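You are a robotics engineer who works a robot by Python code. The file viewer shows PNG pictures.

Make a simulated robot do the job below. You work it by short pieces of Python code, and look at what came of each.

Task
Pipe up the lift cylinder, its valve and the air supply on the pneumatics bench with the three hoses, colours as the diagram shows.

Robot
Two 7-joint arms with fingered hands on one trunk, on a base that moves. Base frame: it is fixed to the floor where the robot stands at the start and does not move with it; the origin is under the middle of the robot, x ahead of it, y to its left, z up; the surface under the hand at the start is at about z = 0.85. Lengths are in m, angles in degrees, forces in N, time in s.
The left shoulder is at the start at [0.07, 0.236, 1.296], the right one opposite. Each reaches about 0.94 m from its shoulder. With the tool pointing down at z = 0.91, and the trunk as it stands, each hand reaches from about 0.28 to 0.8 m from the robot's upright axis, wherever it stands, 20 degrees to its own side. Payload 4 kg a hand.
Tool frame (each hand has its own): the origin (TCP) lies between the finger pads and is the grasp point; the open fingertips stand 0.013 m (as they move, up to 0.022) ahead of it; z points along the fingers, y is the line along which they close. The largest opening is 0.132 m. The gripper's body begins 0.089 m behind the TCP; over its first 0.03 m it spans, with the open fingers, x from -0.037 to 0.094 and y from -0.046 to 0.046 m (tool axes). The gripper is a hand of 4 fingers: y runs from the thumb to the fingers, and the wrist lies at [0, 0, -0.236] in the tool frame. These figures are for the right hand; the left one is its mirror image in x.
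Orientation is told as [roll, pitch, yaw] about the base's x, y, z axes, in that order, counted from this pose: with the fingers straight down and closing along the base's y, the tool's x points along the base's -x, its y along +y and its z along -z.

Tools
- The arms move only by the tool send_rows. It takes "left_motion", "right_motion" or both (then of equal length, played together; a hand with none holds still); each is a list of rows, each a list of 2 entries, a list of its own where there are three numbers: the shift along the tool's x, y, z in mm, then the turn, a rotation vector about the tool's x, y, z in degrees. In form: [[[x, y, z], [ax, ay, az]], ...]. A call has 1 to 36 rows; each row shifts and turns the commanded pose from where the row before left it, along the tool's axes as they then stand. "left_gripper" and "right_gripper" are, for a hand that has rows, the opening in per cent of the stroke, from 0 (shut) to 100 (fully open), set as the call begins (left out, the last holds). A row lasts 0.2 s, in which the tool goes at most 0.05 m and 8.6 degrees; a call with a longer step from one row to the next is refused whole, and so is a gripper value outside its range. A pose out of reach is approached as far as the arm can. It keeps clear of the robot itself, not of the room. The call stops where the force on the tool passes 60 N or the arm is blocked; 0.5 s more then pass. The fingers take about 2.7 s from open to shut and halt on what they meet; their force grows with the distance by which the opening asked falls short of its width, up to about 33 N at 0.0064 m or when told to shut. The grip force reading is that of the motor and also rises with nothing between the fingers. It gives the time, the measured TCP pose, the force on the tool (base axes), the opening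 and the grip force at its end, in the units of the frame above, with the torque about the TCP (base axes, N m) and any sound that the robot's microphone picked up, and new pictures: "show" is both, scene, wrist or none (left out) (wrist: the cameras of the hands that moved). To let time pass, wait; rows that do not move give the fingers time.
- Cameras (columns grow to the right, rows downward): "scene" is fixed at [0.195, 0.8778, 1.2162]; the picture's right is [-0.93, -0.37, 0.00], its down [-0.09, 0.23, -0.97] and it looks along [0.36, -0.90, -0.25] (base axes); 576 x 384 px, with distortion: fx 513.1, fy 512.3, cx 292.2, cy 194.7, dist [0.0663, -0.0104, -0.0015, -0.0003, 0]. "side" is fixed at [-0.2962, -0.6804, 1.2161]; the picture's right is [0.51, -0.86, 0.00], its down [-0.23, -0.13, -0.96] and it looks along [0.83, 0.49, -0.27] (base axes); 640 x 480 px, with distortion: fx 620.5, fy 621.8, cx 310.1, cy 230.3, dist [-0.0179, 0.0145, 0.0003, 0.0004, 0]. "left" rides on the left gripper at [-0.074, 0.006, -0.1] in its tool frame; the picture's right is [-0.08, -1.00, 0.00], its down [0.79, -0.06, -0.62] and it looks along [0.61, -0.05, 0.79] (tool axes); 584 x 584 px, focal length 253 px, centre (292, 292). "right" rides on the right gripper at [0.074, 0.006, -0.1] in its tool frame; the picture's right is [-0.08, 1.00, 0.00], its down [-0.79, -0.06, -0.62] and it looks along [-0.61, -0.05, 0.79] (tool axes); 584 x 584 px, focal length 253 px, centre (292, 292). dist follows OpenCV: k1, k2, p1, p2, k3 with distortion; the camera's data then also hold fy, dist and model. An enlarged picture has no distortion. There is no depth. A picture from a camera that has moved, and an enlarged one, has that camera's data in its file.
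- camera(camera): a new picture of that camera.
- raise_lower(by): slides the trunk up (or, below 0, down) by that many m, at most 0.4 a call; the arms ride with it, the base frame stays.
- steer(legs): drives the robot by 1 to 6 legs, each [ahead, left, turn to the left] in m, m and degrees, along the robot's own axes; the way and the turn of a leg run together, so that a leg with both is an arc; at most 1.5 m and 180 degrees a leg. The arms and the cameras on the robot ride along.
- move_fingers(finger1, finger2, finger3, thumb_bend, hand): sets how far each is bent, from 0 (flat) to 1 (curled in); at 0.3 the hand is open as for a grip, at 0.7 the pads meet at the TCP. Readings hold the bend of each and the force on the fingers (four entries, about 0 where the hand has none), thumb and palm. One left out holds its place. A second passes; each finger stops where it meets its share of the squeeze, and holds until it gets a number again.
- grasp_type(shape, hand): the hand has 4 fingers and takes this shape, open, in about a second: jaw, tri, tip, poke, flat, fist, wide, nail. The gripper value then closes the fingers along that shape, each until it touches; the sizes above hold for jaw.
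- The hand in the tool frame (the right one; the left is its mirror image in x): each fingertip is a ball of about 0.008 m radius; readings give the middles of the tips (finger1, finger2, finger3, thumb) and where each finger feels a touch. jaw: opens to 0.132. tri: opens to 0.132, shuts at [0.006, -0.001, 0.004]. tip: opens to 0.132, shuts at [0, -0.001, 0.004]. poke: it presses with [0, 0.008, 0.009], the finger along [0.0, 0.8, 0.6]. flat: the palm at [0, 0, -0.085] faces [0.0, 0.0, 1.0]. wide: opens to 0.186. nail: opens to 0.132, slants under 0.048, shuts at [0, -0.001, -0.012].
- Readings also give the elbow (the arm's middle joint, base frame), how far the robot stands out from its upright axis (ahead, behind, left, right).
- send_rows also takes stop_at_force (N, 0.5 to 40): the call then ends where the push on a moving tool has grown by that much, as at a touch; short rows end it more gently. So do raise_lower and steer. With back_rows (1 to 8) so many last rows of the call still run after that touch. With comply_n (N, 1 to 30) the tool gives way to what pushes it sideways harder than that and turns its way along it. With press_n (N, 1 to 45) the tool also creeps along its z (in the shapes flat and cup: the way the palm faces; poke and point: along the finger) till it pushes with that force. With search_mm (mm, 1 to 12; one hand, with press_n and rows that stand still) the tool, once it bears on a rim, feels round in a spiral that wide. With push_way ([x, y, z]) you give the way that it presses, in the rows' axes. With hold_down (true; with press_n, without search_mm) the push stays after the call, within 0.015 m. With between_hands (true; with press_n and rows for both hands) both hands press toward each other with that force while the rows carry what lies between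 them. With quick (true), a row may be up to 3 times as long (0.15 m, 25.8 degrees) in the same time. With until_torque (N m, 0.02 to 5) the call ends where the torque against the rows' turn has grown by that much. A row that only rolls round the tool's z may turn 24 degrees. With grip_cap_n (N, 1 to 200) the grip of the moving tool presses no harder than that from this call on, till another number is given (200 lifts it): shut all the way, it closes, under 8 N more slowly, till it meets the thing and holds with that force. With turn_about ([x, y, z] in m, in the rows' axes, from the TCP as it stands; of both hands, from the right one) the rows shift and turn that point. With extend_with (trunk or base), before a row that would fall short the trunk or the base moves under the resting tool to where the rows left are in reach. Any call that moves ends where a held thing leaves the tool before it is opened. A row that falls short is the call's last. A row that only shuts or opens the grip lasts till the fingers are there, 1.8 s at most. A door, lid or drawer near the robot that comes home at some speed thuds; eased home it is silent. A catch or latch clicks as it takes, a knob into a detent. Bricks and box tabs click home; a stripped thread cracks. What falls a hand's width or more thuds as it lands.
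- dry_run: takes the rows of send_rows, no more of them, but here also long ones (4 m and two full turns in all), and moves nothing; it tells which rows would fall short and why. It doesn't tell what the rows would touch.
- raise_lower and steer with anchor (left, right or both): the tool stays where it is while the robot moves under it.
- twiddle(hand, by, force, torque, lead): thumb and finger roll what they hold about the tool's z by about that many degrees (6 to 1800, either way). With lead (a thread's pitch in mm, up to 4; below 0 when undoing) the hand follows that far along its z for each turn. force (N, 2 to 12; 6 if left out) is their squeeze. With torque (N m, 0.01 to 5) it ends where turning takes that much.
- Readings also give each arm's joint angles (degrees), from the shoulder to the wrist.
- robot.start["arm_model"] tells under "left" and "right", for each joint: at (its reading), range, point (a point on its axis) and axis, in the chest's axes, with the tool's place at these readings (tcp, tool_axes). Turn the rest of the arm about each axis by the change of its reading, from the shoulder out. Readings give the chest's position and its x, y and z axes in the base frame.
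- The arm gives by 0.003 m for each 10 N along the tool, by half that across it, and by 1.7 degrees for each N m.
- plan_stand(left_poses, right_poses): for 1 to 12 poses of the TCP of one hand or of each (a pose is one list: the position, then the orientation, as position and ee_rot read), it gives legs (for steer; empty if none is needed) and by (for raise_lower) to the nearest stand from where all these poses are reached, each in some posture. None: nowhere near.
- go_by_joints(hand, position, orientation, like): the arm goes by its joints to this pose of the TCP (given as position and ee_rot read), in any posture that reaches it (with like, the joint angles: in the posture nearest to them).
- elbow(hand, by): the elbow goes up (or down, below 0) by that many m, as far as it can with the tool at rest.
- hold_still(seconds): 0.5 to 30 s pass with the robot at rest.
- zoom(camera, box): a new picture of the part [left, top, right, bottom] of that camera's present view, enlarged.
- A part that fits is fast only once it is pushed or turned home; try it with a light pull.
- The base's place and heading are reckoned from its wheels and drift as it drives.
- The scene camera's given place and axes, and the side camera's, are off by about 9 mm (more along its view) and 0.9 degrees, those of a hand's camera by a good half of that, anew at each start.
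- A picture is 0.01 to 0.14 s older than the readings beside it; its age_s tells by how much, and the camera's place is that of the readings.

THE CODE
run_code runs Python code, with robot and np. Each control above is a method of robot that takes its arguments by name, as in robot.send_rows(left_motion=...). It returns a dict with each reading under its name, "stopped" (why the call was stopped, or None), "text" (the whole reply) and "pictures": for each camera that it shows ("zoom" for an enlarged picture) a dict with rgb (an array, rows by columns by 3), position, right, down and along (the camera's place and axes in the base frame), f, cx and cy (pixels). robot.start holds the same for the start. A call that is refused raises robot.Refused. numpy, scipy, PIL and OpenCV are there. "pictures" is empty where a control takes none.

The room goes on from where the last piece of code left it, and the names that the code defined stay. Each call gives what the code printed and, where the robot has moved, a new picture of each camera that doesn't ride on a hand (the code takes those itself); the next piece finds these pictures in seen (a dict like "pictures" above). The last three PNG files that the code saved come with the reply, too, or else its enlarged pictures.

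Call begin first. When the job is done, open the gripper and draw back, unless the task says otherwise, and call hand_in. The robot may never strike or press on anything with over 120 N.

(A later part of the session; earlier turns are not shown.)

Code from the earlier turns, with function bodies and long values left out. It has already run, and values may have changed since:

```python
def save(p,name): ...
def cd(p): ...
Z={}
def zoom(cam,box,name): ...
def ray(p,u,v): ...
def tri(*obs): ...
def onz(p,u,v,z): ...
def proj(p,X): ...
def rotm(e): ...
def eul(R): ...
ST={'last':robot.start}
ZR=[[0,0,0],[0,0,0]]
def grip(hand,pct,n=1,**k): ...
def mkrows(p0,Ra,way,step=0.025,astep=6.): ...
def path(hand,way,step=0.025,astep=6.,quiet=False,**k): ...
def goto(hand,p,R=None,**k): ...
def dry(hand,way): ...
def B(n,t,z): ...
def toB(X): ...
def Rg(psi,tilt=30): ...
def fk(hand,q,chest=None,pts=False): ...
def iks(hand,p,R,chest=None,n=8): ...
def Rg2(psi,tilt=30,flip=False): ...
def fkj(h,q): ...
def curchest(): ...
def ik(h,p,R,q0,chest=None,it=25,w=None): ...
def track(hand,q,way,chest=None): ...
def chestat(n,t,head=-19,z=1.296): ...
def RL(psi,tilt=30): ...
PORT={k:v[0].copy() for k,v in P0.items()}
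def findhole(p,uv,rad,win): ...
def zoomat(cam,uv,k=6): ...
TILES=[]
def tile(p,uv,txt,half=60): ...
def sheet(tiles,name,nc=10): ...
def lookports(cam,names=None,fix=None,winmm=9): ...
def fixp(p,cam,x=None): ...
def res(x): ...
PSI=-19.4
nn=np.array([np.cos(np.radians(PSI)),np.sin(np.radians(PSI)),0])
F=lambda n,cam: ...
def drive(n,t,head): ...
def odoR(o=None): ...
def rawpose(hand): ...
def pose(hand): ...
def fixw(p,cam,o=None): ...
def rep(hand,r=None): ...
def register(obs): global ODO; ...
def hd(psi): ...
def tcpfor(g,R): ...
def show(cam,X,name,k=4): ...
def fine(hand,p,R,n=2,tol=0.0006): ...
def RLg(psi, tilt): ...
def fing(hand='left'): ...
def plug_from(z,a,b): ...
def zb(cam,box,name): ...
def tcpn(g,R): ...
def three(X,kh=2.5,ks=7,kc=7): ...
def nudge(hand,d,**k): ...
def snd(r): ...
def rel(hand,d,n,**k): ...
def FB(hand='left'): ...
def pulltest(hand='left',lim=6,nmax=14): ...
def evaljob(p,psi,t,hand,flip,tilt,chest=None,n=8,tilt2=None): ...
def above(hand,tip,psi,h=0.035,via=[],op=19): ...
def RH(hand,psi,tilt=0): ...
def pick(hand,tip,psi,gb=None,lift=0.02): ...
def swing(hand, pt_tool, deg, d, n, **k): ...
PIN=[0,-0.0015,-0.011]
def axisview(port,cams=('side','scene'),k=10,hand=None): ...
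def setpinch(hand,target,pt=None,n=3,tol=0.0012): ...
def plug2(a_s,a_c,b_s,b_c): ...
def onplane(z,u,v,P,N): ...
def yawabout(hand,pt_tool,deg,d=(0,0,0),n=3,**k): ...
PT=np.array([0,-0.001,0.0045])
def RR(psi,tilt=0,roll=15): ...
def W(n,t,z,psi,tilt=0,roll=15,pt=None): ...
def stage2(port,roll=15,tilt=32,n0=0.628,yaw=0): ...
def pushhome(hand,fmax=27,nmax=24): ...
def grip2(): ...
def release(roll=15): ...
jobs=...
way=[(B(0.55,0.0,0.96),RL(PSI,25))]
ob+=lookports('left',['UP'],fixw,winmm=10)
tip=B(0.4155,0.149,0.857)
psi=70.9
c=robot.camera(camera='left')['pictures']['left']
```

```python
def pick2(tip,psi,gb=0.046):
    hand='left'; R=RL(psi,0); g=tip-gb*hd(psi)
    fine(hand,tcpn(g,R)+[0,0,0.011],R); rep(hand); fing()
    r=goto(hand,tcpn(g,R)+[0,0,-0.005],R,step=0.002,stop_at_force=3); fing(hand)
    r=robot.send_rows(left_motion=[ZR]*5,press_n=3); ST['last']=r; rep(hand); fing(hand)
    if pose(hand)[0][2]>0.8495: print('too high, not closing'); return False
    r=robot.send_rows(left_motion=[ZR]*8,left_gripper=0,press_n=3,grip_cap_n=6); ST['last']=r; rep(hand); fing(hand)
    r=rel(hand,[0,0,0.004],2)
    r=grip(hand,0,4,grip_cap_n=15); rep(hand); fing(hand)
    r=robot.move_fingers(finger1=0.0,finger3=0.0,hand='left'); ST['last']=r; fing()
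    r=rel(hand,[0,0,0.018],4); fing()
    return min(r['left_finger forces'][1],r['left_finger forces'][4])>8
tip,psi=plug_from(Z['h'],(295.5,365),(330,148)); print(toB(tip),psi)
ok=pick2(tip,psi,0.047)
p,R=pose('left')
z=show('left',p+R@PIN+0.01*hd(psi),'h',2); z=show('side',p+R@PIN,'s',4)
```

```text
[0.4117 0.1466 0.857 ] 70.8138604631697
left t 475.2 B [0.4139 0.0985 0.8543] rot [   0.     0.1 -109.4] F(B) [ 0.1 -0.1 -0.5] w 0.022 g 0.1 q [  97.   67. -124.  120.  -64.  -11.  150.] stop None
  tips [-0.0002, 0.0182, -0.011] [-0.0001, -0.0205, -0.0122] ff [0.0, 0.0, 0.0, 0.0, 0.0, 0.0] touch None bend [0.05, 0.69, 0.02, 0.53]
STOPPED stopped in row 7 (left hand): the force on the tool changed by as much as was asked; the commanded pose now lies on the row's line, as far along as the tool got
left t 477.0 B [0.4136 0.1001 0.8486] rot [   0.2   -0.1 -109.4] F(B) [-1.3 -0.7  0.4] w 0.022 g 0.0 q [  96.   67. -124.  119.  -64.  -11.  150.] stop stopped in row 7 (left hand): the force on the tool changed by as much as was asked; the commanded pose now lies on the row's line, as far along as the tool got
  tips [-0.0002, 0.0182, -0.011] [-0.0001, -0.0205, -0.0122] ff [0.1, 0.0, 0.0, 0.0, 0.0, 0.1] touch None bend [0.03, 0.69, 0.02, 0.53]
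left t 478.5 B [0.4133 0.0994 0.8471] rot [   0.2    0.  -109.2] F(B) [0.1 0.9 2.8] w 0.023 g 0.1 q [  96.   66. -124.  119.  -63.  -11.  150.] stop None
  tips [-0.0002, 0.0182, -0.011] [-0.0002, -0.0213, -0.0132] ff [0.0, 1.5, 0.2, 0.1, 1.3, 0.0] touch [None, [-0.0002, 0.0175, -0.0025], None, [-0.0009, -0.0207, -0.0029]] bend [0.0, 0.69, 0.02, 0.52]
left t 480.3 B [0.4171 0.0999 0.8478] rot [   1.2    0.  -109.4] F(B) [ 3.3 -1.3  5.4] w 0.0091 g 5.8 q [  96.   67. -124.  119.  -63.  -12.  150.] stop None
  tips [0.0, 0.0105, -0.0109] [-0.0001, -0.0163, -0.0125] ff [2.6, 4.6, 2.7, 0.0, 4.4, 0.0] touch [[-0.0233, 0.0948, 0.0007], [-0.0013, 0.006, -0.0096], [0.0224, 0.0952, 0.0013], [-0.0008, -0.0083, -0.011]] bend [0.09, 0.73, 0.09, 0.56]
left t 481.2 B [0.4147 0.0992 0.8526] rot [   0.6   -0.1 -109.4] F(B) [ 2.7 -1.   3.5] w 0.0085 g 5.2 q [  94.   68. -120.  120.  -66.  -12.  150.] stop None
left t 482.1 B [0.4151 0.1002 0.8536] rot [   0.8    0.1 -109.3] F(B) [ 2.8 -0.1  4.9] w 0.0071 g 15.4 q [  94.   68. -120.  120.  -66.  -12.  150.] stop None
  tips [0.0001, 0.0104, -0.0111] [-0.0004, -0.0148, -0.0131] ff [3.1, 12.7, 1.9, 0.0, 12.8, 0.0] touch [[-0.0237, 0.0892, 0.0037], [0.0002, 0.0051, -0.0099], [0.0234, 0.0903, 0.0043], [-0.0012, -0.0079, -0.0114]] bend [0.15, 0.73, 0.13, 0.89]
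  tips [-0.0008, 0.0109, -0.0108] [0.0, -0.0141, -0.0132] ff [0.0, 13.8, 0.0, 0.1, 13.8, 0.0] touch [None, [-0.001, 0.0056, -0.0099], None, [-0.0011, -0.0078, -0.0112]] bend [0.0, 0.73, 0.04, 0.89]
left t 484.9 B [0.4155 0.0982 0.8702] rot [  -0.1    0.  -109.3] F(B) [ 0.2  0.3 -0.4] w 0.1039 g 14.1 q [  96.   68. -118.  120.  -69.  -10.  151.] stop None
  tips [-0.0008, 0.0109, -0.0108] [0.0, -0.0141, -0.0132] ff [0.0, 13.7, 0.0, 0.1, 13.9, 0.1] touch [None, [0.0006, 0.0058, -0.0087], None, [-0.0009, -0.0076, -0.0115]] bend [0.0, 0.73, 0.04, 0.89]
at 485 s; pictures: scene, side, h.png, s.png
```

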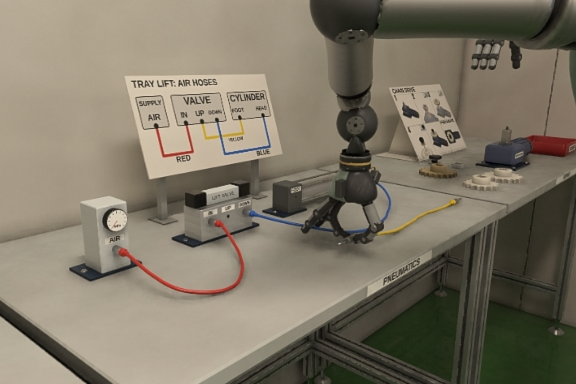

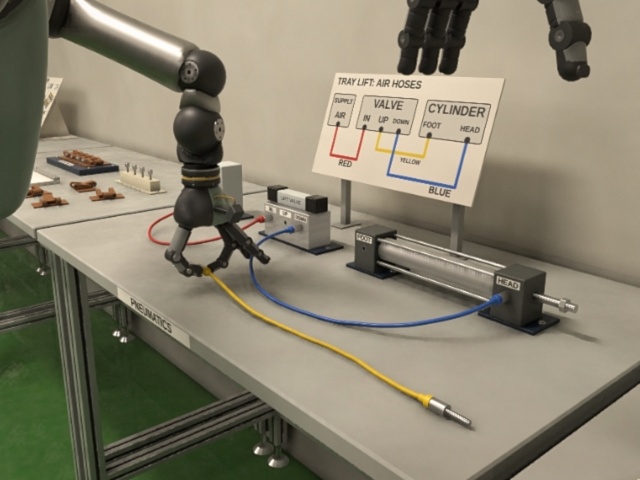

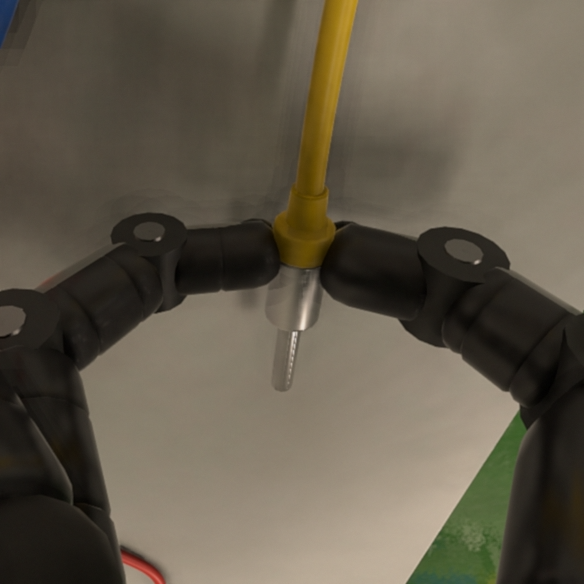

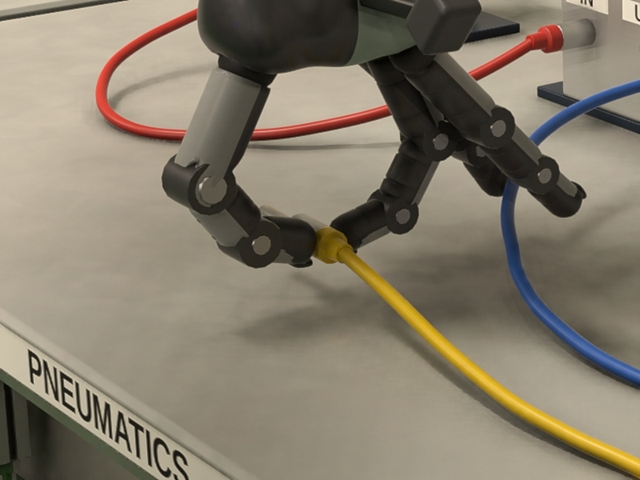

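```python
r=robot.grasp_type(shape='nail',hand='right'); r=robot.send_rows(right_motion=[ZR]*3,right_gripper=15); r=robot.send_rows(right_motion=[ZR]*8)
r=robot.move_fingers(finger1=0.0,finger3=0.0,hand='right'); print(r['right_shape'],r['right_fingertips'])
r=robot.send_rows(right_motion=[ZR]*10,right_gripper=20); print(r['right_shape'],r['right_fingertips'])
r=robot.grasp_type(shape='jaw',hand='right'); ST['last']=r; fing()
U=toB(PORT['UP'])
way=[W(0.415,0.11,0.92,70,0,0),W(0.43,0.175,0.925,52,0,0),W(0.48,0.205,0.928,18,0,0),W(0.545,0.208,0.925,-10,0,0),W(0.58,U[1],0.91,PSI,0,0),W(0.59,U[1],0.895,PSI,0,0)]
print(dry('left',way+[W(0.63,U[1],0.895,PSI,0,0),W(0.645,U[1],0.895,PSI,32,0,PT)]).split('\n')[0])
if min(r['left_finger forces'][1],r['left_finger forces'][4])>8:
  for w in way:
    r=path('left',[w],step=0.01,astep=4); fing()
    if r['stopped'] or min(r['left_finger forces'][1],r['left_finger forces'][4])<5: break
axisview('UP',('left','side','scene'),8)
```

```text
fingers [[0.023, 0.1014, -0.0103], [0.0003, 0.0177, -0.0116], [-0.0235, 0.1022, -0.0119], [-0.0003, -0.0194, -0.0125]]
nail [[0.0234, 0.0999, -0.0101], [-0.0006, 0.0201, -0.0111], [-0.0222, 0.1013, -0.0108], [0.0004, -0.022, -0.0114]]
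  tips [-0.0008, 0.0109, -0.0108] [0.0, -0.0141, -0.0132] ff [0.0, 13.9, 0.0, 0.0, 13.9, 0.1] touch [None, [0.0004, 0.0063, -0.01], None, [-0.001, -0.0079, -0.0115]] bend [0.0, 0.73, 0.04, 0.89]
every row is in reach
left t 497.3 B [0.4156 0.1107 0.9091] rot [  -0.2    0.  -109.8] F(B) [-0.2  0.2 -0.3] w 0.1038 g 13.6 q [  99.   72. -116.  123.  -74.   -6.  150.] stop None
  tips [-0.0008, 0.0109, -0.0108] [0.0, -0.0141, -0.0132] ff [0.0, 13.8, 0.0, 0.0, 13.8, 0.0] touch [None, [0.0, 0.0058, -0.0108], None, [-0.0009, -0.0082, -0.0109]] bend [0.0, 0.73, 0.04, 0.89]
left t 499.2 B [0.4307 0.1741 0.915 ] rot [   0.2   -0.2 -127.9] F(B) [-0.2 -0.8 -0.1] w 0.1038 g 13.5 q [ 101.   79. -115.  117.  -76.   -5.  118.] stop None
  tips [-0.0008, 0.0109, -0.0108] [0.0, -0.0141, -0.0132] ff [0.0, 13.8, 0.1, 0.0, 13.7, 0.0] touch [None, [-0.0012, 0.0054, -0.0105], None, [-0.0006, -0.008, -0.0111]] bend [0.0, 0.73, 0.04, 0.89]
left t 501.4 B [0.4808 0.2053 0.9149] rot [   0.2    0.  -162.1] F(B) [0.2 0.5 0.3] w 0.1038 g 13.7 q [ 100.   76. -114.  104.  -74.   -1.   76.] stop None
  tips [-0.0008, 0.0109, -0.0108] [0.0, -0.0141, -0.0132] ff [0.0, 13.8, 0.1, 0.0, 13.8, 0.0] touch [None, [0.0, 0.0061, -0.0096], None, [-0.0011, -0.0071, -0.0113]] bend [0.0, 0.73, 0.04, 0.89]
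left t 503.2 B [0.5448 0.2063 0.9145] rot [ -0.5  -0.2 170.2] F(B) [0.3 0.3 0.1] w 0.1038 g 13.5 q [  98.   66. -115.   88.  -73.    4.   43.] stop None
  tips [-0.0008, 0.0109, -0.0108] [0.0, -0.0141, -0.0132] ff [0.0, 13.8, 0.0, 0.0, 13.7, 0.0] touch [None, [-0.0006, 0.0068, -0.0103], None, [-0.0005, -0.0078, -0.0107]] bend [0.0, 0.73, 0.04, 0.89]
left t 506.6 B [0.5815 0.2    0.9016] rot [  0.3   0.4 160.8] F(B) [0.9 0.1 0.3] w 0.1039 g 13.2 q [  94.   60. -114.   78.  -69.    6.   30.] stop None
  tips [-0.0008, 0.0109, -0.0108] [0.0, -0.0141, -0.0132] ff [0.0, 13.6, 0.0, 0.0, 13.6, 0.1] touch [None, [-0.0005, 0.006, -0.0101], None, [-0.0007, -0.0076, -0.0111]] bend [0.0, 0.73, 0.04, 0.89]
left t 507.4 B [0.5892 0.2027 0.8803] rot [ -0.3  -0.4 160.4] F(B) [ 0.7 -0.2 -0.2] w 0.1039 g 14.4 q [  92.   57. -115.   74.  -68.    7.   28.] stop None
  tips [-0.0008, 0.0109, -0.0108] [0.0, -0.0141, -0.0132] ff [0.0, 13.7, 0.0, 0.0, 13.6, 0.0] touch [None, [-0.0011, 0.0064, -0.0095], None, [-0.0015, -0.0079, -0.0115]] bend [0.0, 0.73, 0.04, 0.89]
at 507 s; pictures: scene, side, h.png, s.png, c.png
```

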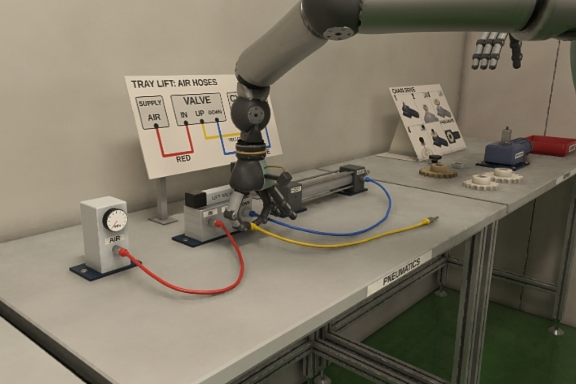

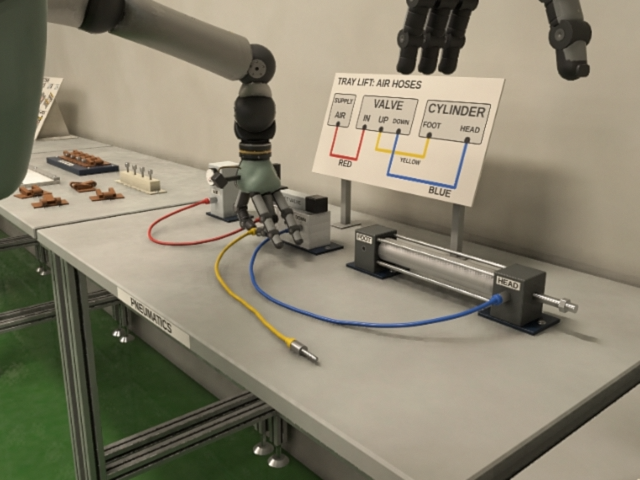

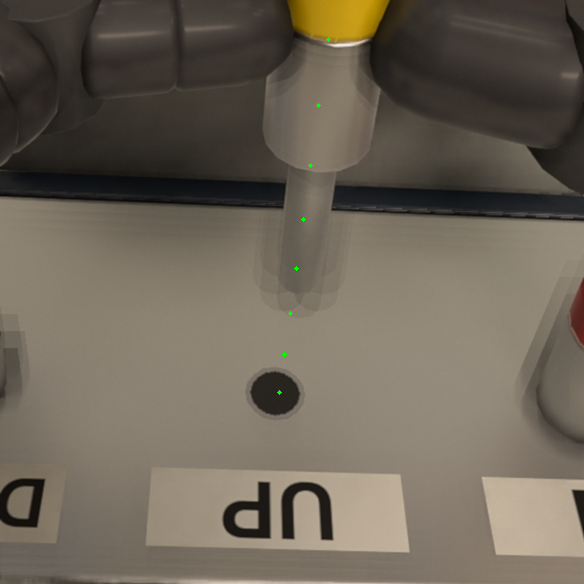

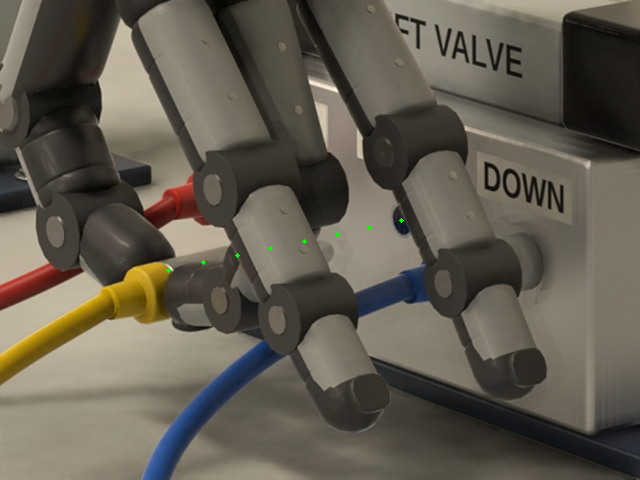

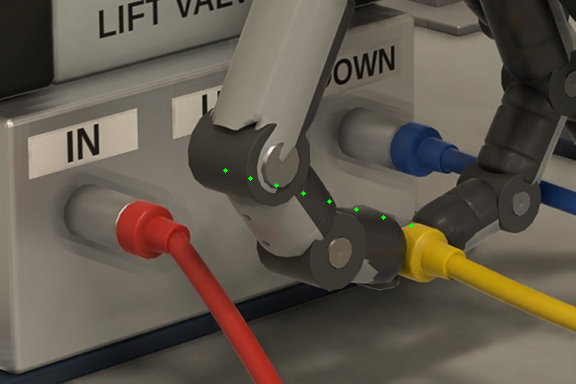

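```python
def measure(port,hole,tiph,tipo,bs,bc):
    Xh=onplane(Z['h'],*hole,PORT[port],nn); off=PORT[port]-Xh; print('hand cam offset',toB(off))
    zh=dict(Z['h']); zh['position']=zh['position']+off
    Xt,e=tri((zh,*tiph),*[(Z[k],*uv) for k,uv in tipo.items()]); print('tip',toB(Xt),e,toB(PORT[port]))
    Xb,e=tri((Z['s'],*bs),(Z['c'],*bc)); print('boot',toB(Xb),e,np.linalg.norm(Xt-Xb))
    d=toB(Xt-Xb); yw=np.degrees(np.arctan2(d[1],d[0])); pt_=np.degrees(np.arctan2(d[2],d[0])); print('yaw',yw,'pitch',pt_)
    p,R=pose('left'); T=R.T@(Xt-p); print('tip in tool',T)
    return Xt,T,yw,pt_
Xt,TIPT,yw,pt_=measure('UP',(275,392),(301,276),{'s':(320,252)},(113,303),(453,263))
d=toB(PORT['UP']-Xt)-[0.009,0,0]; print(d)
r=yawabout('left',TIPT,-yw*0.6,d,n=5)
def close3(port):
    for cam,n,k in [('left','h',5),('scene','c',11),('side','s',11)]:
        z=show(cam,PORT[port]-(0.01 if cam=='left' else 0.025)*nn,n,k); print(n,proj(z,PORT[port]),proj(z,PORT[port]-0.009*nn))
close3('UP')
```

```text
hand cam offset [-0.      0.0006  0.0001]
tip [0.6363 0.2059 0.8908] [0.0002, 0.0002] [0.6596 0.2037 0.895 ]
boot [0.574  0.2045 0.8891] [0.0005, 0.0005] 0.0623879863082284
yaw 1.2209006626432721 pitch 1.5857081105174682
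tip in tool [ 0.0471 -0.0034 -0.0108]
[ 0.0143 -0.0021  0.0042]
left t 508.8 B [0.6035 0.202  0.886 ] rot [ -0.2  -0.5 159.8] F(B) [ 0.1  0.3 -0.2] w 0.1039 g 13.7 q [  92.   55. -115.   70.  -69.    9.   27.] stop None
h [283.4456 340.5707] [289.7337 293.4441]
c [201.7633 167.7683] [233.3909 177.1379]
s [431.8068 217.9386] [391.7281 226.4746]
at 509 s; pictures: scene, side, h.png, c.png, s.png
```

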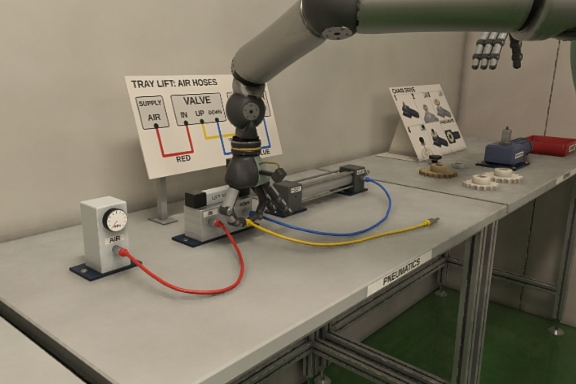

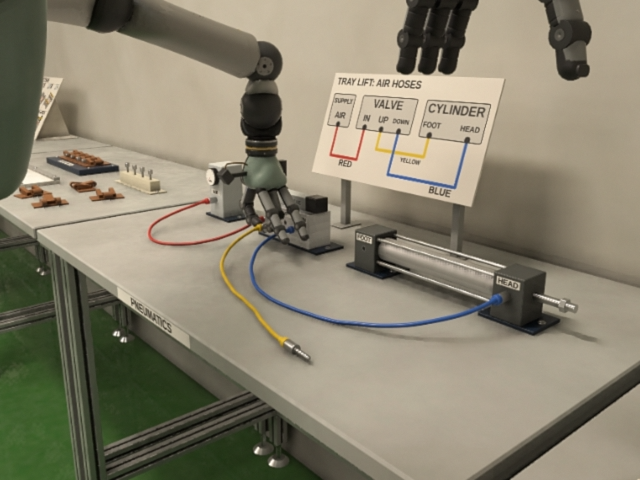

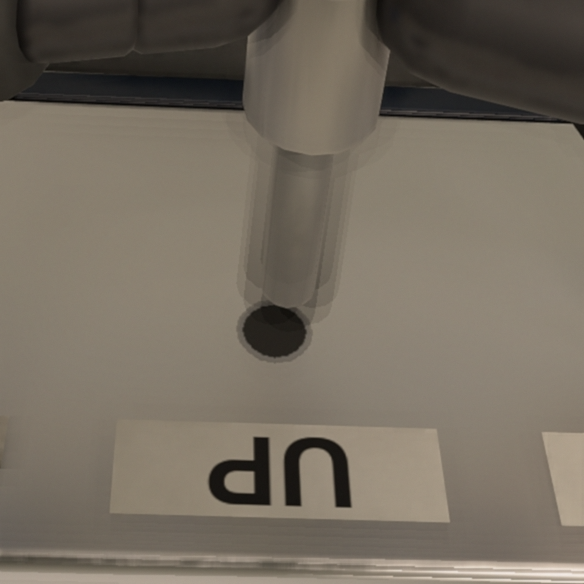

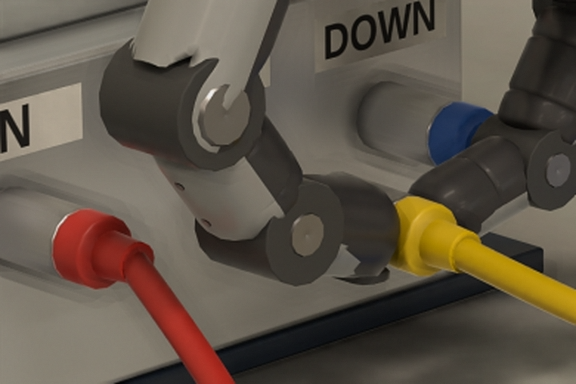

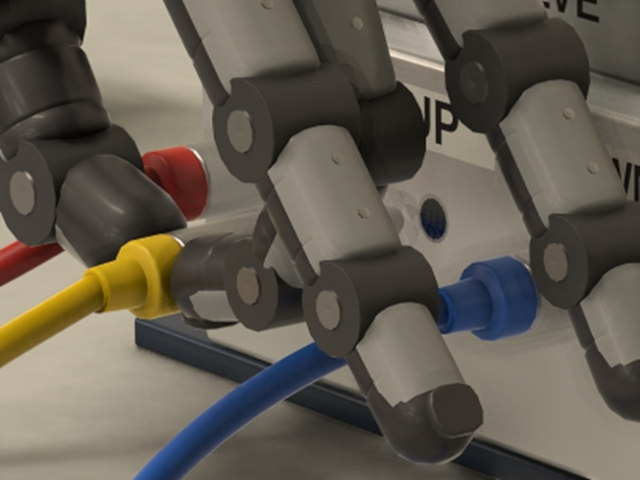

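```python
r=rel('left',[0,-0.0009,-0.0005],1)
r=rel('left',[0.019,0,0],12,stop_at_force=3.5); fing()
p,R=pose('left'); print(toB(p+R@PIN),[toB(p+R@np.array(f)) for f in r['left_fingertips']])
axisview('UP',('side','scene'),9)
z=show('left',PORT['UP']-0.03*nn,'h',2)
```

```text
left t 509.5 B [0.6022 0.1998 0.8851] rot [ -0.2  -0.5 159.9] F(B) [ 0.2 -0.2 -0.8] w 0.1039 g 13.6 q [  92.   55. -115.   70.  -69.    9.   27.] stop None
left t 512.2 B [0.6219 0.2004 0.8853] rot [ -0.2  -0.6 159.9] F(B) [-1.9  0.8  0.2] w 0.1038 g 13.9 q [  91.   51. -115.   64.  -69.   11.   24.] stop None
  tips [-0.0008, 0.0109, -0.0108] [0.0, -0.0141, -0.0132] ff [0.1, 13.1, 0.0, 0.0, 13.7, 0.0] touch [None, [-0.0007, 0.0062, -0.0102], None, [-0.0006, -0.0078, -0.0104]] bend [0.0, 0.73, 0.04, 0.89]
[0.622  0.2019 0.8963] [array([0.5979, 0.0985, 0.8975]), array([0.621 , 0.1895, 0.8961]), array([0.6438, 0.1005, 0.895 ]), array([0.6222, 0.2145, 0.8985])]
at 512 s; pictures: scene, side, s.png, c.png, h.png
```

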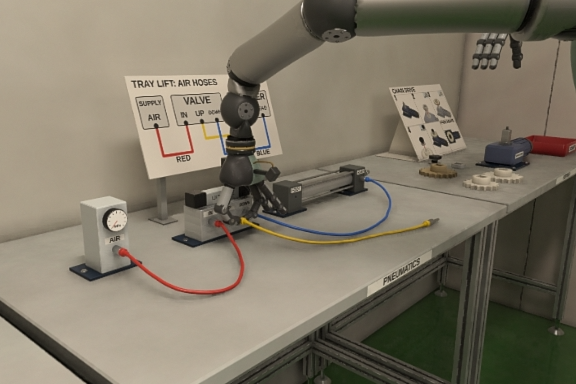

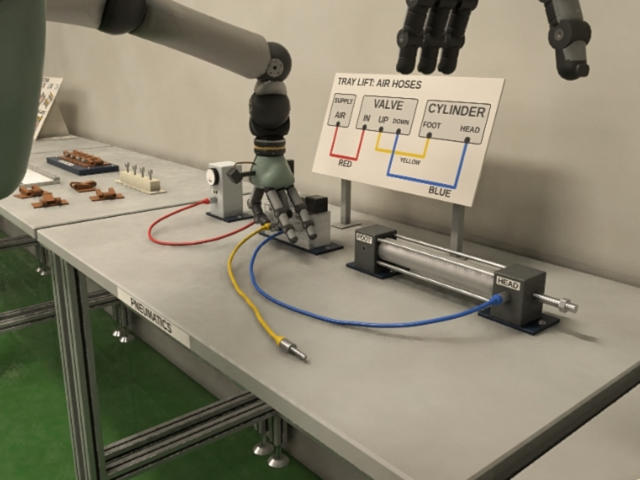

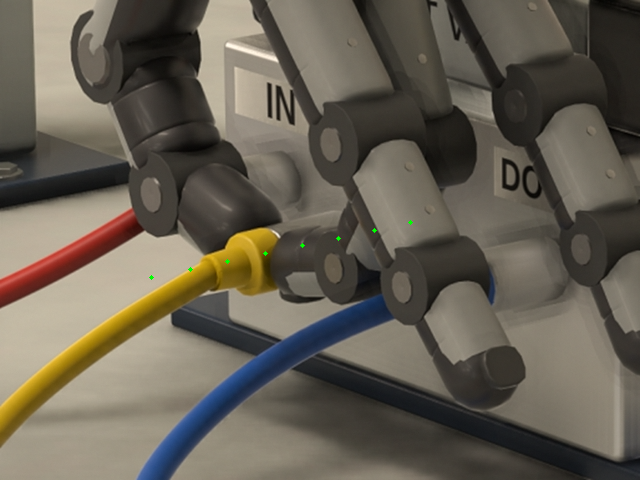

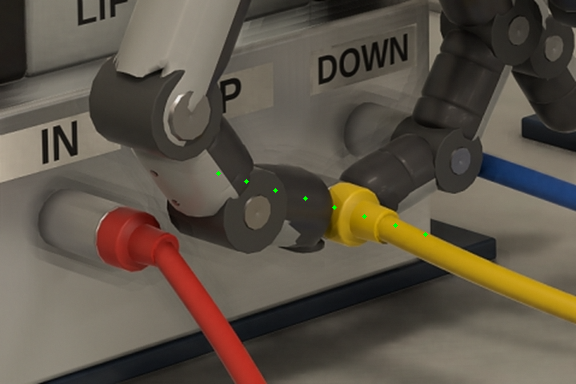

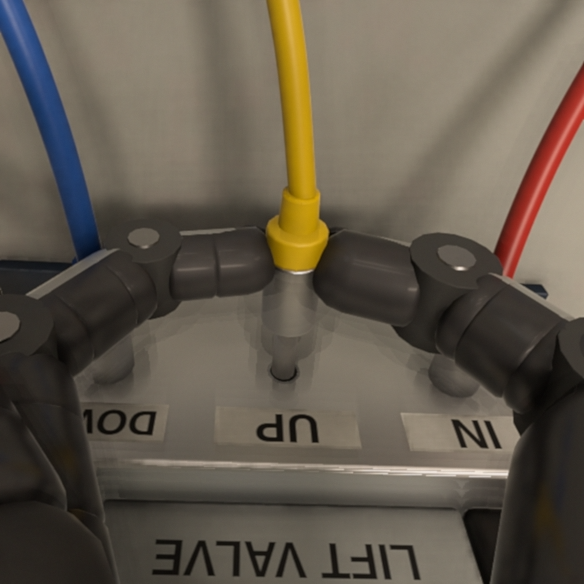

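```python
for i in range(5):
    r=rel('left',[0.002,0,0],2,stop_at_force=8); fing()
    p,R=pose('left')
    if r['stopped'] or -FB()[0]>9 or toB(p+R@PIN)[0]>0.6255 or r['left_finger forces'][2]>0.8: break
r=rel('left',[-0.002,0,0],1)
r=grip('left',12,2); r=grip('left',12,3); rep('left'); fing()
z=show('left',PORT['UP']-0.03*nn,'h',2.5)
axisview('UP',('scene',),9)
```

```text
left t 513.0 B [0.6231 0.201  0.8863] rot [ -0.2  -0.6 159.9] F(B) [-6.   0.5 -0.8] w 0.1038 g 13.4 q [  91.   51. -115.   63.  -69.   11.   24.] stop None
  tips [-0.0008, 0.0109, -0.0108] [0.0, -0.0141, -0.0132] ff [0.0, 13.0, 0.0, 0.0, 13.3, 0.1] touch [None, [-0.0014, 0.0066, -0.0099], None, [-0.0007, -0.0088, -0.0109]] bend [0.0, 0.73, 0.04, 0.89]
left t 513.8 B [0.6238 0.201  0.8846] rot [ -0.2  -0.6 159.9] F(B) [-7.7  1.4  1.3] w 0.1035 g 13.4 q [  91.   50. -115.   62.  -69.   12.   24.] stop None
  tips [-0.0008, 0.0109, -0.0108] [0.0, -0.0141, -0.0132] ff [0.0, 13.1, 0.0, 0.2, 13.6, 0.0] touch [None, [-0.0009, 0.0066, -0.0097], None, [0.0, -0.008, -0.0111]] bend [0.0, 0.73, 0.04, 0.89]
left t 514.5 B [0.6266 0.2016 0.8845] rot [ -0.2  -0.5 159.9] F(B) [-6.5  0.7  1.3] w 0.1035 g 13.2 q [  91.   50. -115.   61.  -69.   12.   24.] stop None
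  tips [-0.0008, 0.0109, -0.0108] [0.0, -0.0141, -0.0132] ff [0.0, 12.8, 0.0, 0.1, 13.8, 0.0] touch [None, [-0.0006, 0.0057, -0.0097], None, [-0.0002, -0.0078, -0.0113]] bend [0.0, 0.73, 0.04, 0.89]
left t 514.9 B [0.6264 0.2016 0.8844] rot [ -0.1  -0.4 160. ] F(B) [-3.3 -0.2  1.3] w 0.1035 g 13.6 q [  91.   50. -115.   62.  -69.   12.   24.] stop None
left t 517.5 B [0.6262 0.2002 0.8858] rot [ -0.2  -0.4 160. ] F(B) [-1.7  0.3  2.7] w 0.0153 g 0.2 q [  91.   50. -115.   62.  -69.   11.   24.] stop None
  tips [-0.0004, 0.0153, -0.0113] [0.0007, -0.0193, -0.0132] ff [0.0, 2.7, 0.0, 0.0, 3.5, 0.0] touch [None, [0.0012, 0.0434, -0.0118], None, [0.0058, -0.045, -0.0133]] bend [0.02, 0.71, 0.03, 0.53]
at 518 s; pictures: scene, side, h.png, c.png
```

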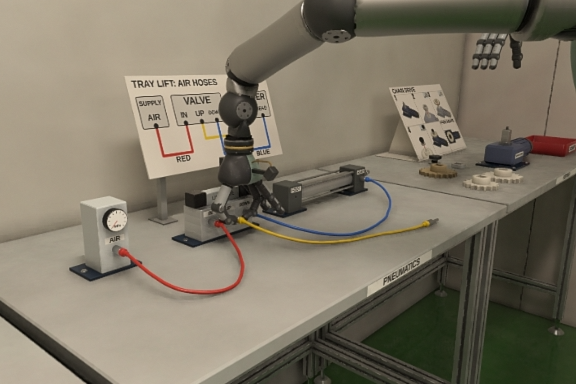

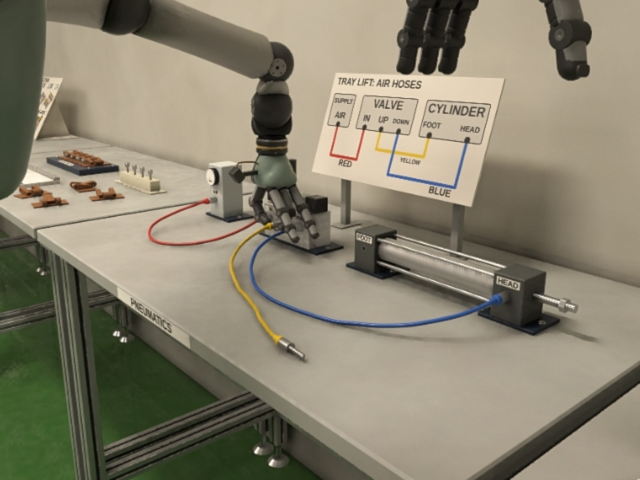

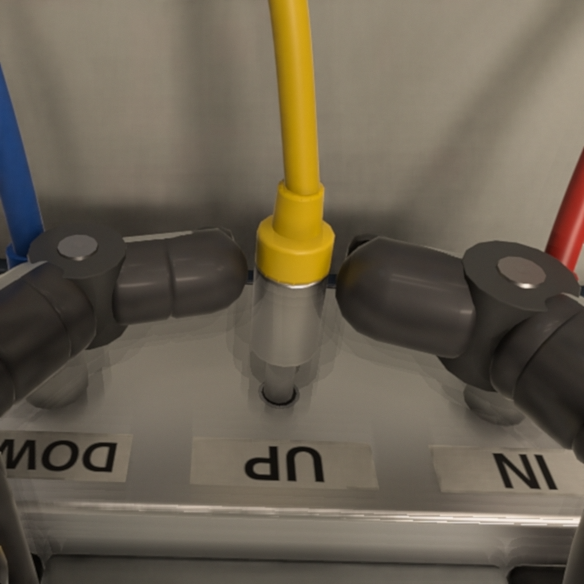

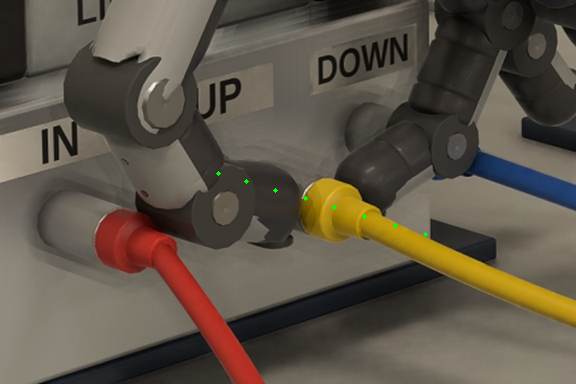

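```python
r=rel('left',[0,0,0.025],8,stop_at_force=5); fing()
r=rel('left',[-0.02,0,0.035],4)
def stage2(port,roll=15,tilt=32,n0=0.628,yaw=0,op=19):
    P=toB(PORT[port]); s_=np.tan(np.radians(roll))
    r=goto('left',*W(0.585,P[1]+0.05*s_,0.965,PSI+yaw,tilt,roll,PT))
    ST['last']=robot.grasp_type(shape='tip',hand='left')
    r=grip('left',op,2); r=grip('left',op,6); fing(); print(ST['last']['left_fingertips'])
    r=goto('left',*W(n0-0.008,P[1]+0.03*s_,0.925,PSI+yaw,tilt,roll,PT),step=0.008)
    setpinch('left',[n0-0.005,P[1]+0.022*s_-0.0005,0.917],PT,n=2,tol=0.0012)
    r=rel('left',[0.004,-0.019*s_,-0.019],8,stop_at_force=3); fing()
    if not r['stopped']: setpinch('left',[n0,P[1]-0.0005,0.895],PT,n=2,tol=0.0015)
    fing()
    axisview(port,('left','side','scene'),8)
stage2('UP',roll=0,n0=0.626,op=16)
```

```text
left t 519.5 B [0.626  0.2005 0.9114] rot [ -0.1  -0.4 159.9] F(B) [1.  0.4 0.6] w 0.0168 g 0.0 q [  94.   51. -114.   64.  -72.   11.   24.] stop None
  tips [-0.0004, 0.0173, -0.0112] [0.0001, -0.0181, -0.0129] ff [0.1, 0.0, 0.0, 0.0, 0.1, 0.0] touch None bend [0.02, 0.7, 0.01, 0.55]
left t 520.8 B [0.6056 0.2    0.9471] rot [ -0.2  -0.2 159.9] F(B) [ 0.4 -0.4  0.3] w 0.0168 g 0.1 q [ 100.   56. -115.   73.  -76.   10.   27.] stop None
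left t 523.2 B [0.5822 0.2036 0.9675] rot [  0.1  32.1 160.3] F(B) [ 0.2 -0.2 -0.6] w 0.0168 g 0.0 q [  99.   86. -111.  113.  -51.  -22.   30.] stop None
  tips [0.0001, 0.0178, 0.0046] [0.0001, -0.0213, 0.0042] ff [0.0, 0.0, 0.1, 0.0, 0.0, 0.1] touch None bend [0.01, 0.64, 0.02, 0.63]
[[-0.0229, 0.1029, -0.012], [0.0001, 0.0178, 0.0046], [0.0233, 0.1012, -0.0119], [0.0001, -0.0213, 0.0042]]
left t 530.4 B [0.616  0.2035 0.9283] rot [  0.2  32.  160.8] F(B) [0.5 0.5 0.1] w 0.0215 g 0.1 q [  94.   79. -113.  104.  -43.  -21.   29.] stop None
left t 531.3 B [0.618  0.2026 0.9212] rot [  0.3  32.  160.8] F(B) [ 0.2 -0.2 -1. ] w 0.0215 g 0.1 q [  93.   78. -113.  103.  -42.  -21.   29.] stop None
pinch [0.6204 0.2036 0.9174]
left t 533.5 B [0.624  0.2022 0.9033] rot [  0.2  32.  160.8] F(B) [ 0.7 -0.1  0.3] w 0.0215 g 0.1 q [  94.   76. -119.  101.  -38.  -21.   29.] stop None
  tips [0.0001, 0.0178, 0.0046] [0.0001, -0.0213, 0.0042] ff [0.0, 0.0, 0.0, 0.0, 0.0, 0.1] touch None bend [0.01, 0.64, 0.02, 0.63]
left t 534.4 B [0.6216 0.2013 0.8972] rot [  0.3  32.  160.8] F(B) [ 0.2 -0.2 -0.5] w 0.0215 g 0.1 q [  94.   76. -119.  101.  -37.  -21.   28.] stop None
left t 535.2 B [0.6247 0.2033 0.8986] rot [  0.3  32.  160.8] F(B) [-0.7 -0.2 -0.9] w 0.0215 g 0.1 q [  94.   76. -119.  101.  -37.  -20.   28.] stop None
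pinch [0.627  0.2043 0.8948]
  tips [0.0001, 0.0178, 0.0046] [0.0001, -0.0213, 0.0042] ff [0.1, 0.1, 0.0, 0.0, 0.0, 0.0] touch None bend [0.01, 0.64, 0.02, 0.63]
at 535 s; pictures: scene, side, h.png, s.png, c.png
```

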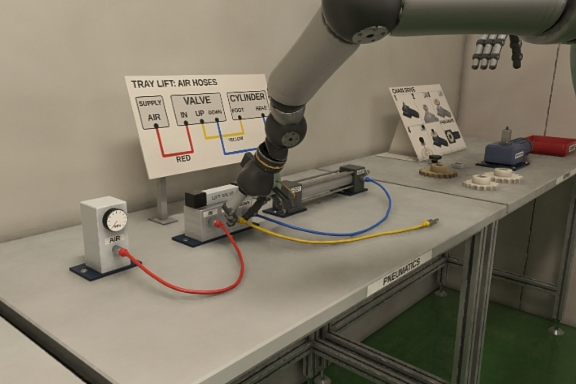

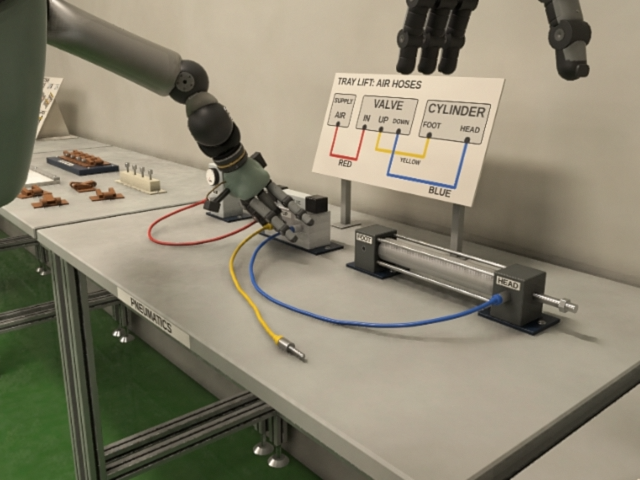

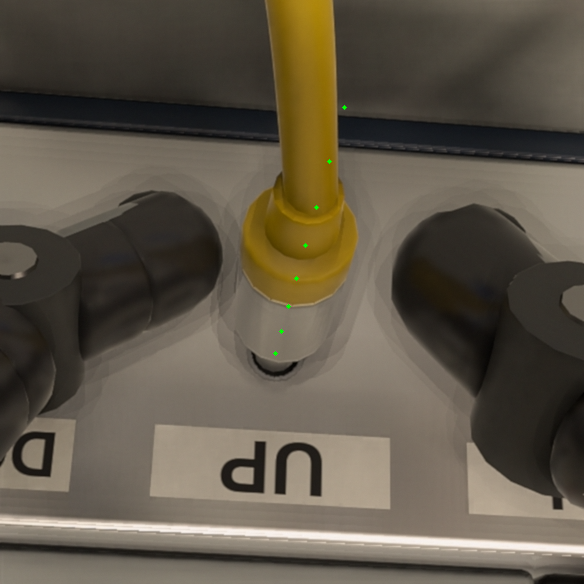

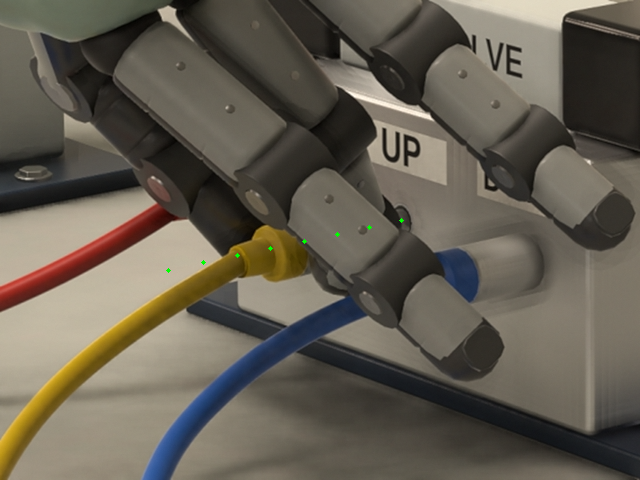

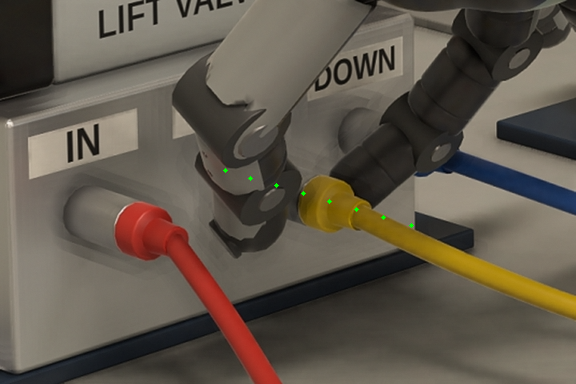

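```python
r=rel('left',[-0.0005,-0.0008,-0.0005],1)
if grip2(): sn=pushhome('left')
axisview('UP',('left','side','scene'),8)
```

```text
left t 535.6 B [0.6234 0.2025 0.8994] rot [  0.3  32.  160.8] F(B) [-0.8  0.5 -0.1] w 0.0215 g 0.1 q [  94.   76. -119.  101.  -37.  -21.   28.] stop None
left t 538.0 B [0.6235 0.2023 0.8992] rot [  0.3  32.  160.8] F(B) [-0.1 -0.3  0.4] w 0.0095 g 8.4 q [  94.   76. -119.  101.  -37.  -21.   28.] stop None
  tips [-0.0002, 0.0128, 0.0059] [0.0005, -0.0133, 0.0037] ff [0.0, 7.7, 0.0, 0.0, 6.9, 0.0] touch [None, [-0.0005, 0.0066, 0.0054], None, [-0.001, -0.0073, 0.0047]] bend [0.26, 0.67, 0.2, 0.67]
left t 539.0 B [0.6239 0.2022 0.8991] rot [  0.3  32.  160.8] F(B) [ 1.1 -1.4  0. ] w 0.0094 g 23.0 q [  94.   76. -119.  101.  -37.  -21.   28.] stop None
  tips [0.0002, 0.0125, 0.0041] [-0.0001, -0.0121, 0.0028] ff [0.0, 22.0, 0.0, 0.0, 21.1, 0.1] touch [None, [0.0001, 0.0075, 0.0044], None, [-0.0013, -0.0058, 0.0035]] bend [0.26, 0.68, 0.26, 0.67]
left t 540.5 B [0.6239 0.2022 0.8991] rot [  0.3  32.  160.8] F(B) [ 2.3 -2.   0.2] w 0.1043 g 21.5 q [  94.   76. -119.  101.  -37.  -21.   28.] stop None
  tips [0.0002, 0.0125, 0.0041] [-0.0001, -0.0121, 0.0028] ff [0.1, 22.0, 0.0, 0.0, 21.1, 0.1] touch [None, [0.0007, 0.0078, 0.0036], None, [-0.0017, -0.0063, 0.0029]] bend [0.01, 0.68, 0.0, 0.67]
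left t 541.4 B [0.625  0.2019 0.8984] rot [  0.2  32.  160.8] F(B) [-2.2 -0.3  0.2] w 0.1042 g 22.5 q [  94.   76. -119.  100.  -37.  -20.   28.] stop None
left t 542.1 B [0.6253 0.2021 0.8976] rot [  0.2  31.9 160.7] F(B) [-4.8 -0.8  0.2] w 0.1036 g 22.3 q [  93.   75. -119.  100.  -37.  -20.   28.] stop None
left t 543.0 B [0.6271 0.2019 0.8977] rot [  0.2  31.9 160.7] F(B) [-6.5 -0.8  0. ] w 0.1039 g 21.9 q [  93.   75. -119.  100.  -37.  -20.   28.] stop None
left t 543.8 B [0.6274 0.2034 0.8968] rot [  0.1  31.7 160.6] F(B) [-8.9 -0.8  0.4] w 0.1039 g 22.8 q [  93.   75. -118.   99.  -37.  -20.   28.] stop None
left t 544.6 B [0.6279 0.2028 0.8979] rot [  0.1  31.6 160.6] F(B) [-11.4   0.1   1.1] w 0.1038 g 23.2 q [  93.   74. -118.   99.  -37.  -20.   28.] stop None
left t 545.3 B [0.6288 0.2037 0.8983] rot [  0.1  31.5 160.6] F(B) [-13.    0.1   1. ] w 0.1038 g 23.4 q [  93.   74. -118.   99.  -37.  -20.   28.] stop None
left t 545.9 B [0.6292 0.2038 0.8985] rot [  0.   31.4 160.6] F(B) [-15.2  -0.6   1. ] w 0.1038 g 23.6 q [  93.   74. -118.   98.  -38.  -19.   28.] stop None
left t 546.5 B [0.6294 0.2028 0.8981] rot [ -0.1  31.4 160.6] F(B) [-17.1   1.4   1.9] w 0.1038 g 24.1 q [  93.   74. -118.   98.  -38.  -19.   28.] stop None
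left t 547.4 B [0.6329 0.2016 0.8979] rot [  0.   31.4 160.7] F(B) [-15.1   0.3   1.1] w 0.1034 g 24.6 q [  93.   74. -118.   98.  -38.  -19.   28.] stop None
left t 548.3 B [0.637  0.2028 0.8987] rot [  0.   31.5 160.7] F(B) [-12.8   0.    0.4] w 0.1034 g 23.6 q [  93.   73. -118.   97.  -38.  -19.   28.] stop None
left t 549.1 B [0.6392 0.2032 0.8982] rot [  0.   31.3 160.6] F(B) [-13.8   0.2  -0.2] w 0.1035 g 23.9 q [  93.   73. -118.   97.  -38.  -18.   29.] stop None
left t 549.8 B [0.6405 0.2035 0.8978] rot [  0.   31.3 160.6] F(B) [-14.8   0.2   1.2] w 0.1035 g 24.0 q [  93.   73. -118.   96.  -38.  -18.   29.] stop None
  >> heard: snap
left t 550.5 B [0.6408 0.2037 0.8979] rot [  0.   31.2 160.5] F(B) [-17.4  -1.1  -0.1] w 0.1034 g 24.0 q [  93.   72. -118.   96.  -38.  -18.   28.] stop None
  tips [0.0002, 0.0125, 0.0041] [-0.0003, -0.0116, 0.0023] ff [0.1, 24.4, 0.0, 0.0, 23.5, 0.1] touch [None, [0.0003, 0.0087, 0.0036], None, [0.0002, -0.0059, 0.0014]] bend [0.01, 0.68, 0.0, 0.67]
snapped True
at 551 s; pictures: scene, side, h.png, s.png, c.png
```

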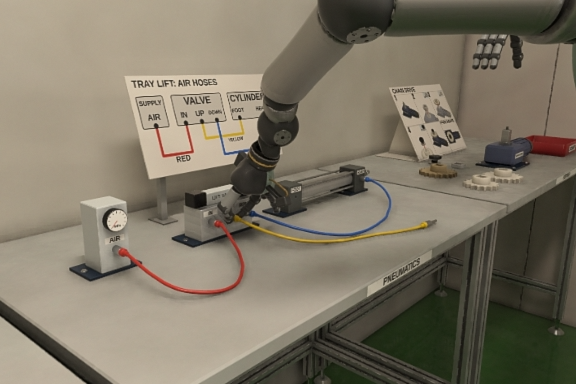

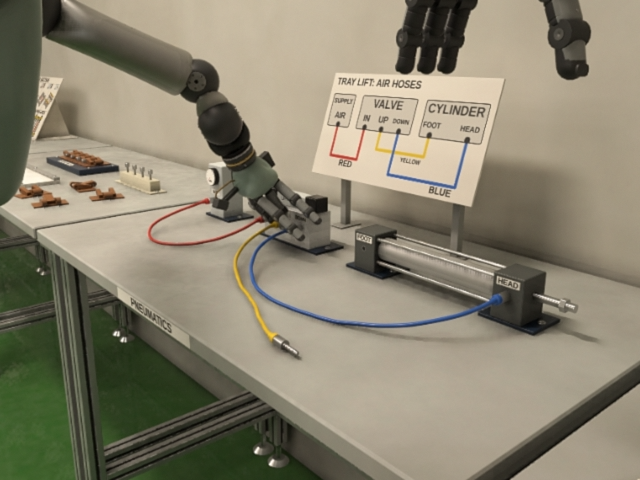

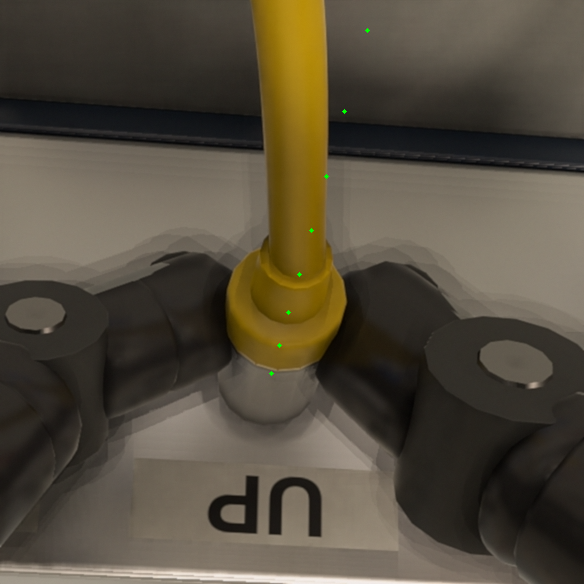

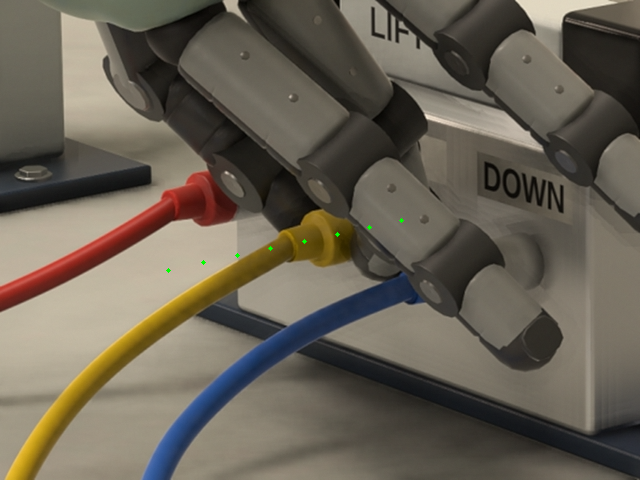

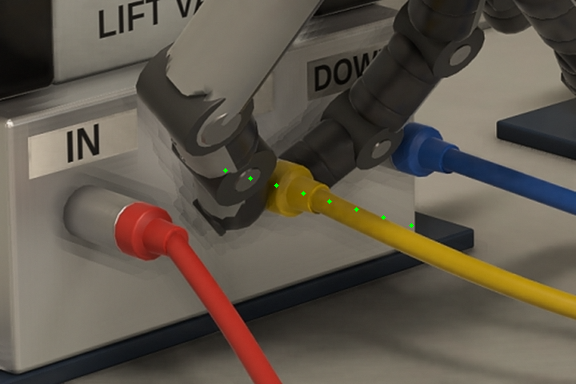

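```python
pulltest(lim=5)
r=rel('left',[0.0015,0,0],1)
r=grip('left',15,2); r=grip('left',15,3); rep('left'); fing()
r=rel('left',[-0.006,0,0.02],6,stop_at_force=5)
r=rel('left',[-0.03,0,0.06],6,stop_at_force=5)
r=path('left',[(B(0.5,0.1,1.02),RL(-40,5))])
ST['last']=robot.grasp_type(shape='nail',hand='left')
z=show('scene',PORT['UP']-0.015*nn,'c0',5)
z=zb('side',[240,310,340,385],'s'); z=zb('scene',[385,195,463,247],'c')
```

```text
left t 551.1 B [0.6404 0.2037 0.898 ] rot [  0.   31.3 160.5] F(B) [-14.   -0.7  -0.3] w 0.1034 g 23.5 q [  93.   73. -118.   96.  -38.  -18.   28.] stop None
left t 551.6 B [0.6402 0.2036 0.8981] rot [  0.2  31.6 160.6] F(B) [-8.7 -0.8 -0.5] w 0.1035 g 23.9 q [  93.   73. -118.   97.  -37.  -19.   28.] stop None
left t 552.1 B [0.6396 0.203  0.8984] rot [  0.1  31.8 160.6] F(B) [-3.6  0.3 -1.5] w 0.1035 g 23.4 q [  93.   73. -118.   97.  -37.  -19.   28.] stop None
left t 553.2 B [0.6408 0.2027 0.8985] rot [  0.3  32.  160.7] F(B) [ 2.   2.3 -1.3] w 0.1041 g 21.8 q [  93.   74. -117.   98.  -37.  -19.   28.] stop None
left t 553.4 B [0.6408 0.2027 0.8985] rot [  0.3  32.  160.7] F(B) [ 1.8  2.8 -1. ] w 0.1041 g 22.5 q [  93.   74. -117.   98.  -37.  -19.   28.] stop None
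left t 553.8 B [0.6406 0.2028 0.8985] rot [  0.4  32.1 160.8] F(B) [ 3.7  1.  -1. ] w 0.1041 g 22.8 q [  93.   74. -117.   98.  -37.  -19.   28.] stop None
left t 554.4 B [0.6402 0.2028 0.8988] rot [  0.   32.2 160.7] F(B) [ 8.9  0.9 -1.3] w 0.1041 g 21.4 q [  93.   74. -117.   98.  -37.  -20.   28.] stop None
left t 554.9 B [0.6405 0.2027 0.8987] rot [ -0.1  32.  160.6] F(B) [ 5.2 -0.3 -1.3] w 0.1041 g 20.6 q [  93.   74. -117.   98.  -37.  -20.   28.] stop None
left t 557.5 B [0.638  0.2028 0.8993] rot [  0.   31.9 160.5] F(B) [ 0.1 -0.8 -1. ] w 0.0206 g 0.0 q [  93.   74. -117.   98.  -38.  -20.   28.] stop None
  tips [-0.0006, 0.0181, 0.0048] [0.0001, -0.019, 0.0032] ff [0.1, 0.0, 0.0, 0.1, 0.1, 0.1] touch None bend [0.01, 0.64, 0.01, 0.64]
left t 559.1 B [0.6325 0.2016 0.9207] rot [  0.   31.9 160.5] F(B) [ 0.4 -0.4 -0.2] w 0.0206 g 0.0 q [  95.   76. -116.  101.  -41.  -20.   29.] stop None
left t 562.4 B [0.6023 0.2026 0.98  ] rot [  0.   31.9 160.5] F(B) [-0.4 -0.6  1.3] w 0.0206 g 0.0 q [ 100.   82. -110.  110.  -54.  -21.   32.] stop None
left t 564.3 B [0.499  0.0985 1.0194] rot [ -0.3   5.  140.5] F(B) [0.3 0.  0.6] w 0.0206 g 0.2 q [ 118.   66. -118.  115.  -80.    6.   38.] stop None
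at 565 s; pictures: scene, side, c0.png, s.png, c.png
```

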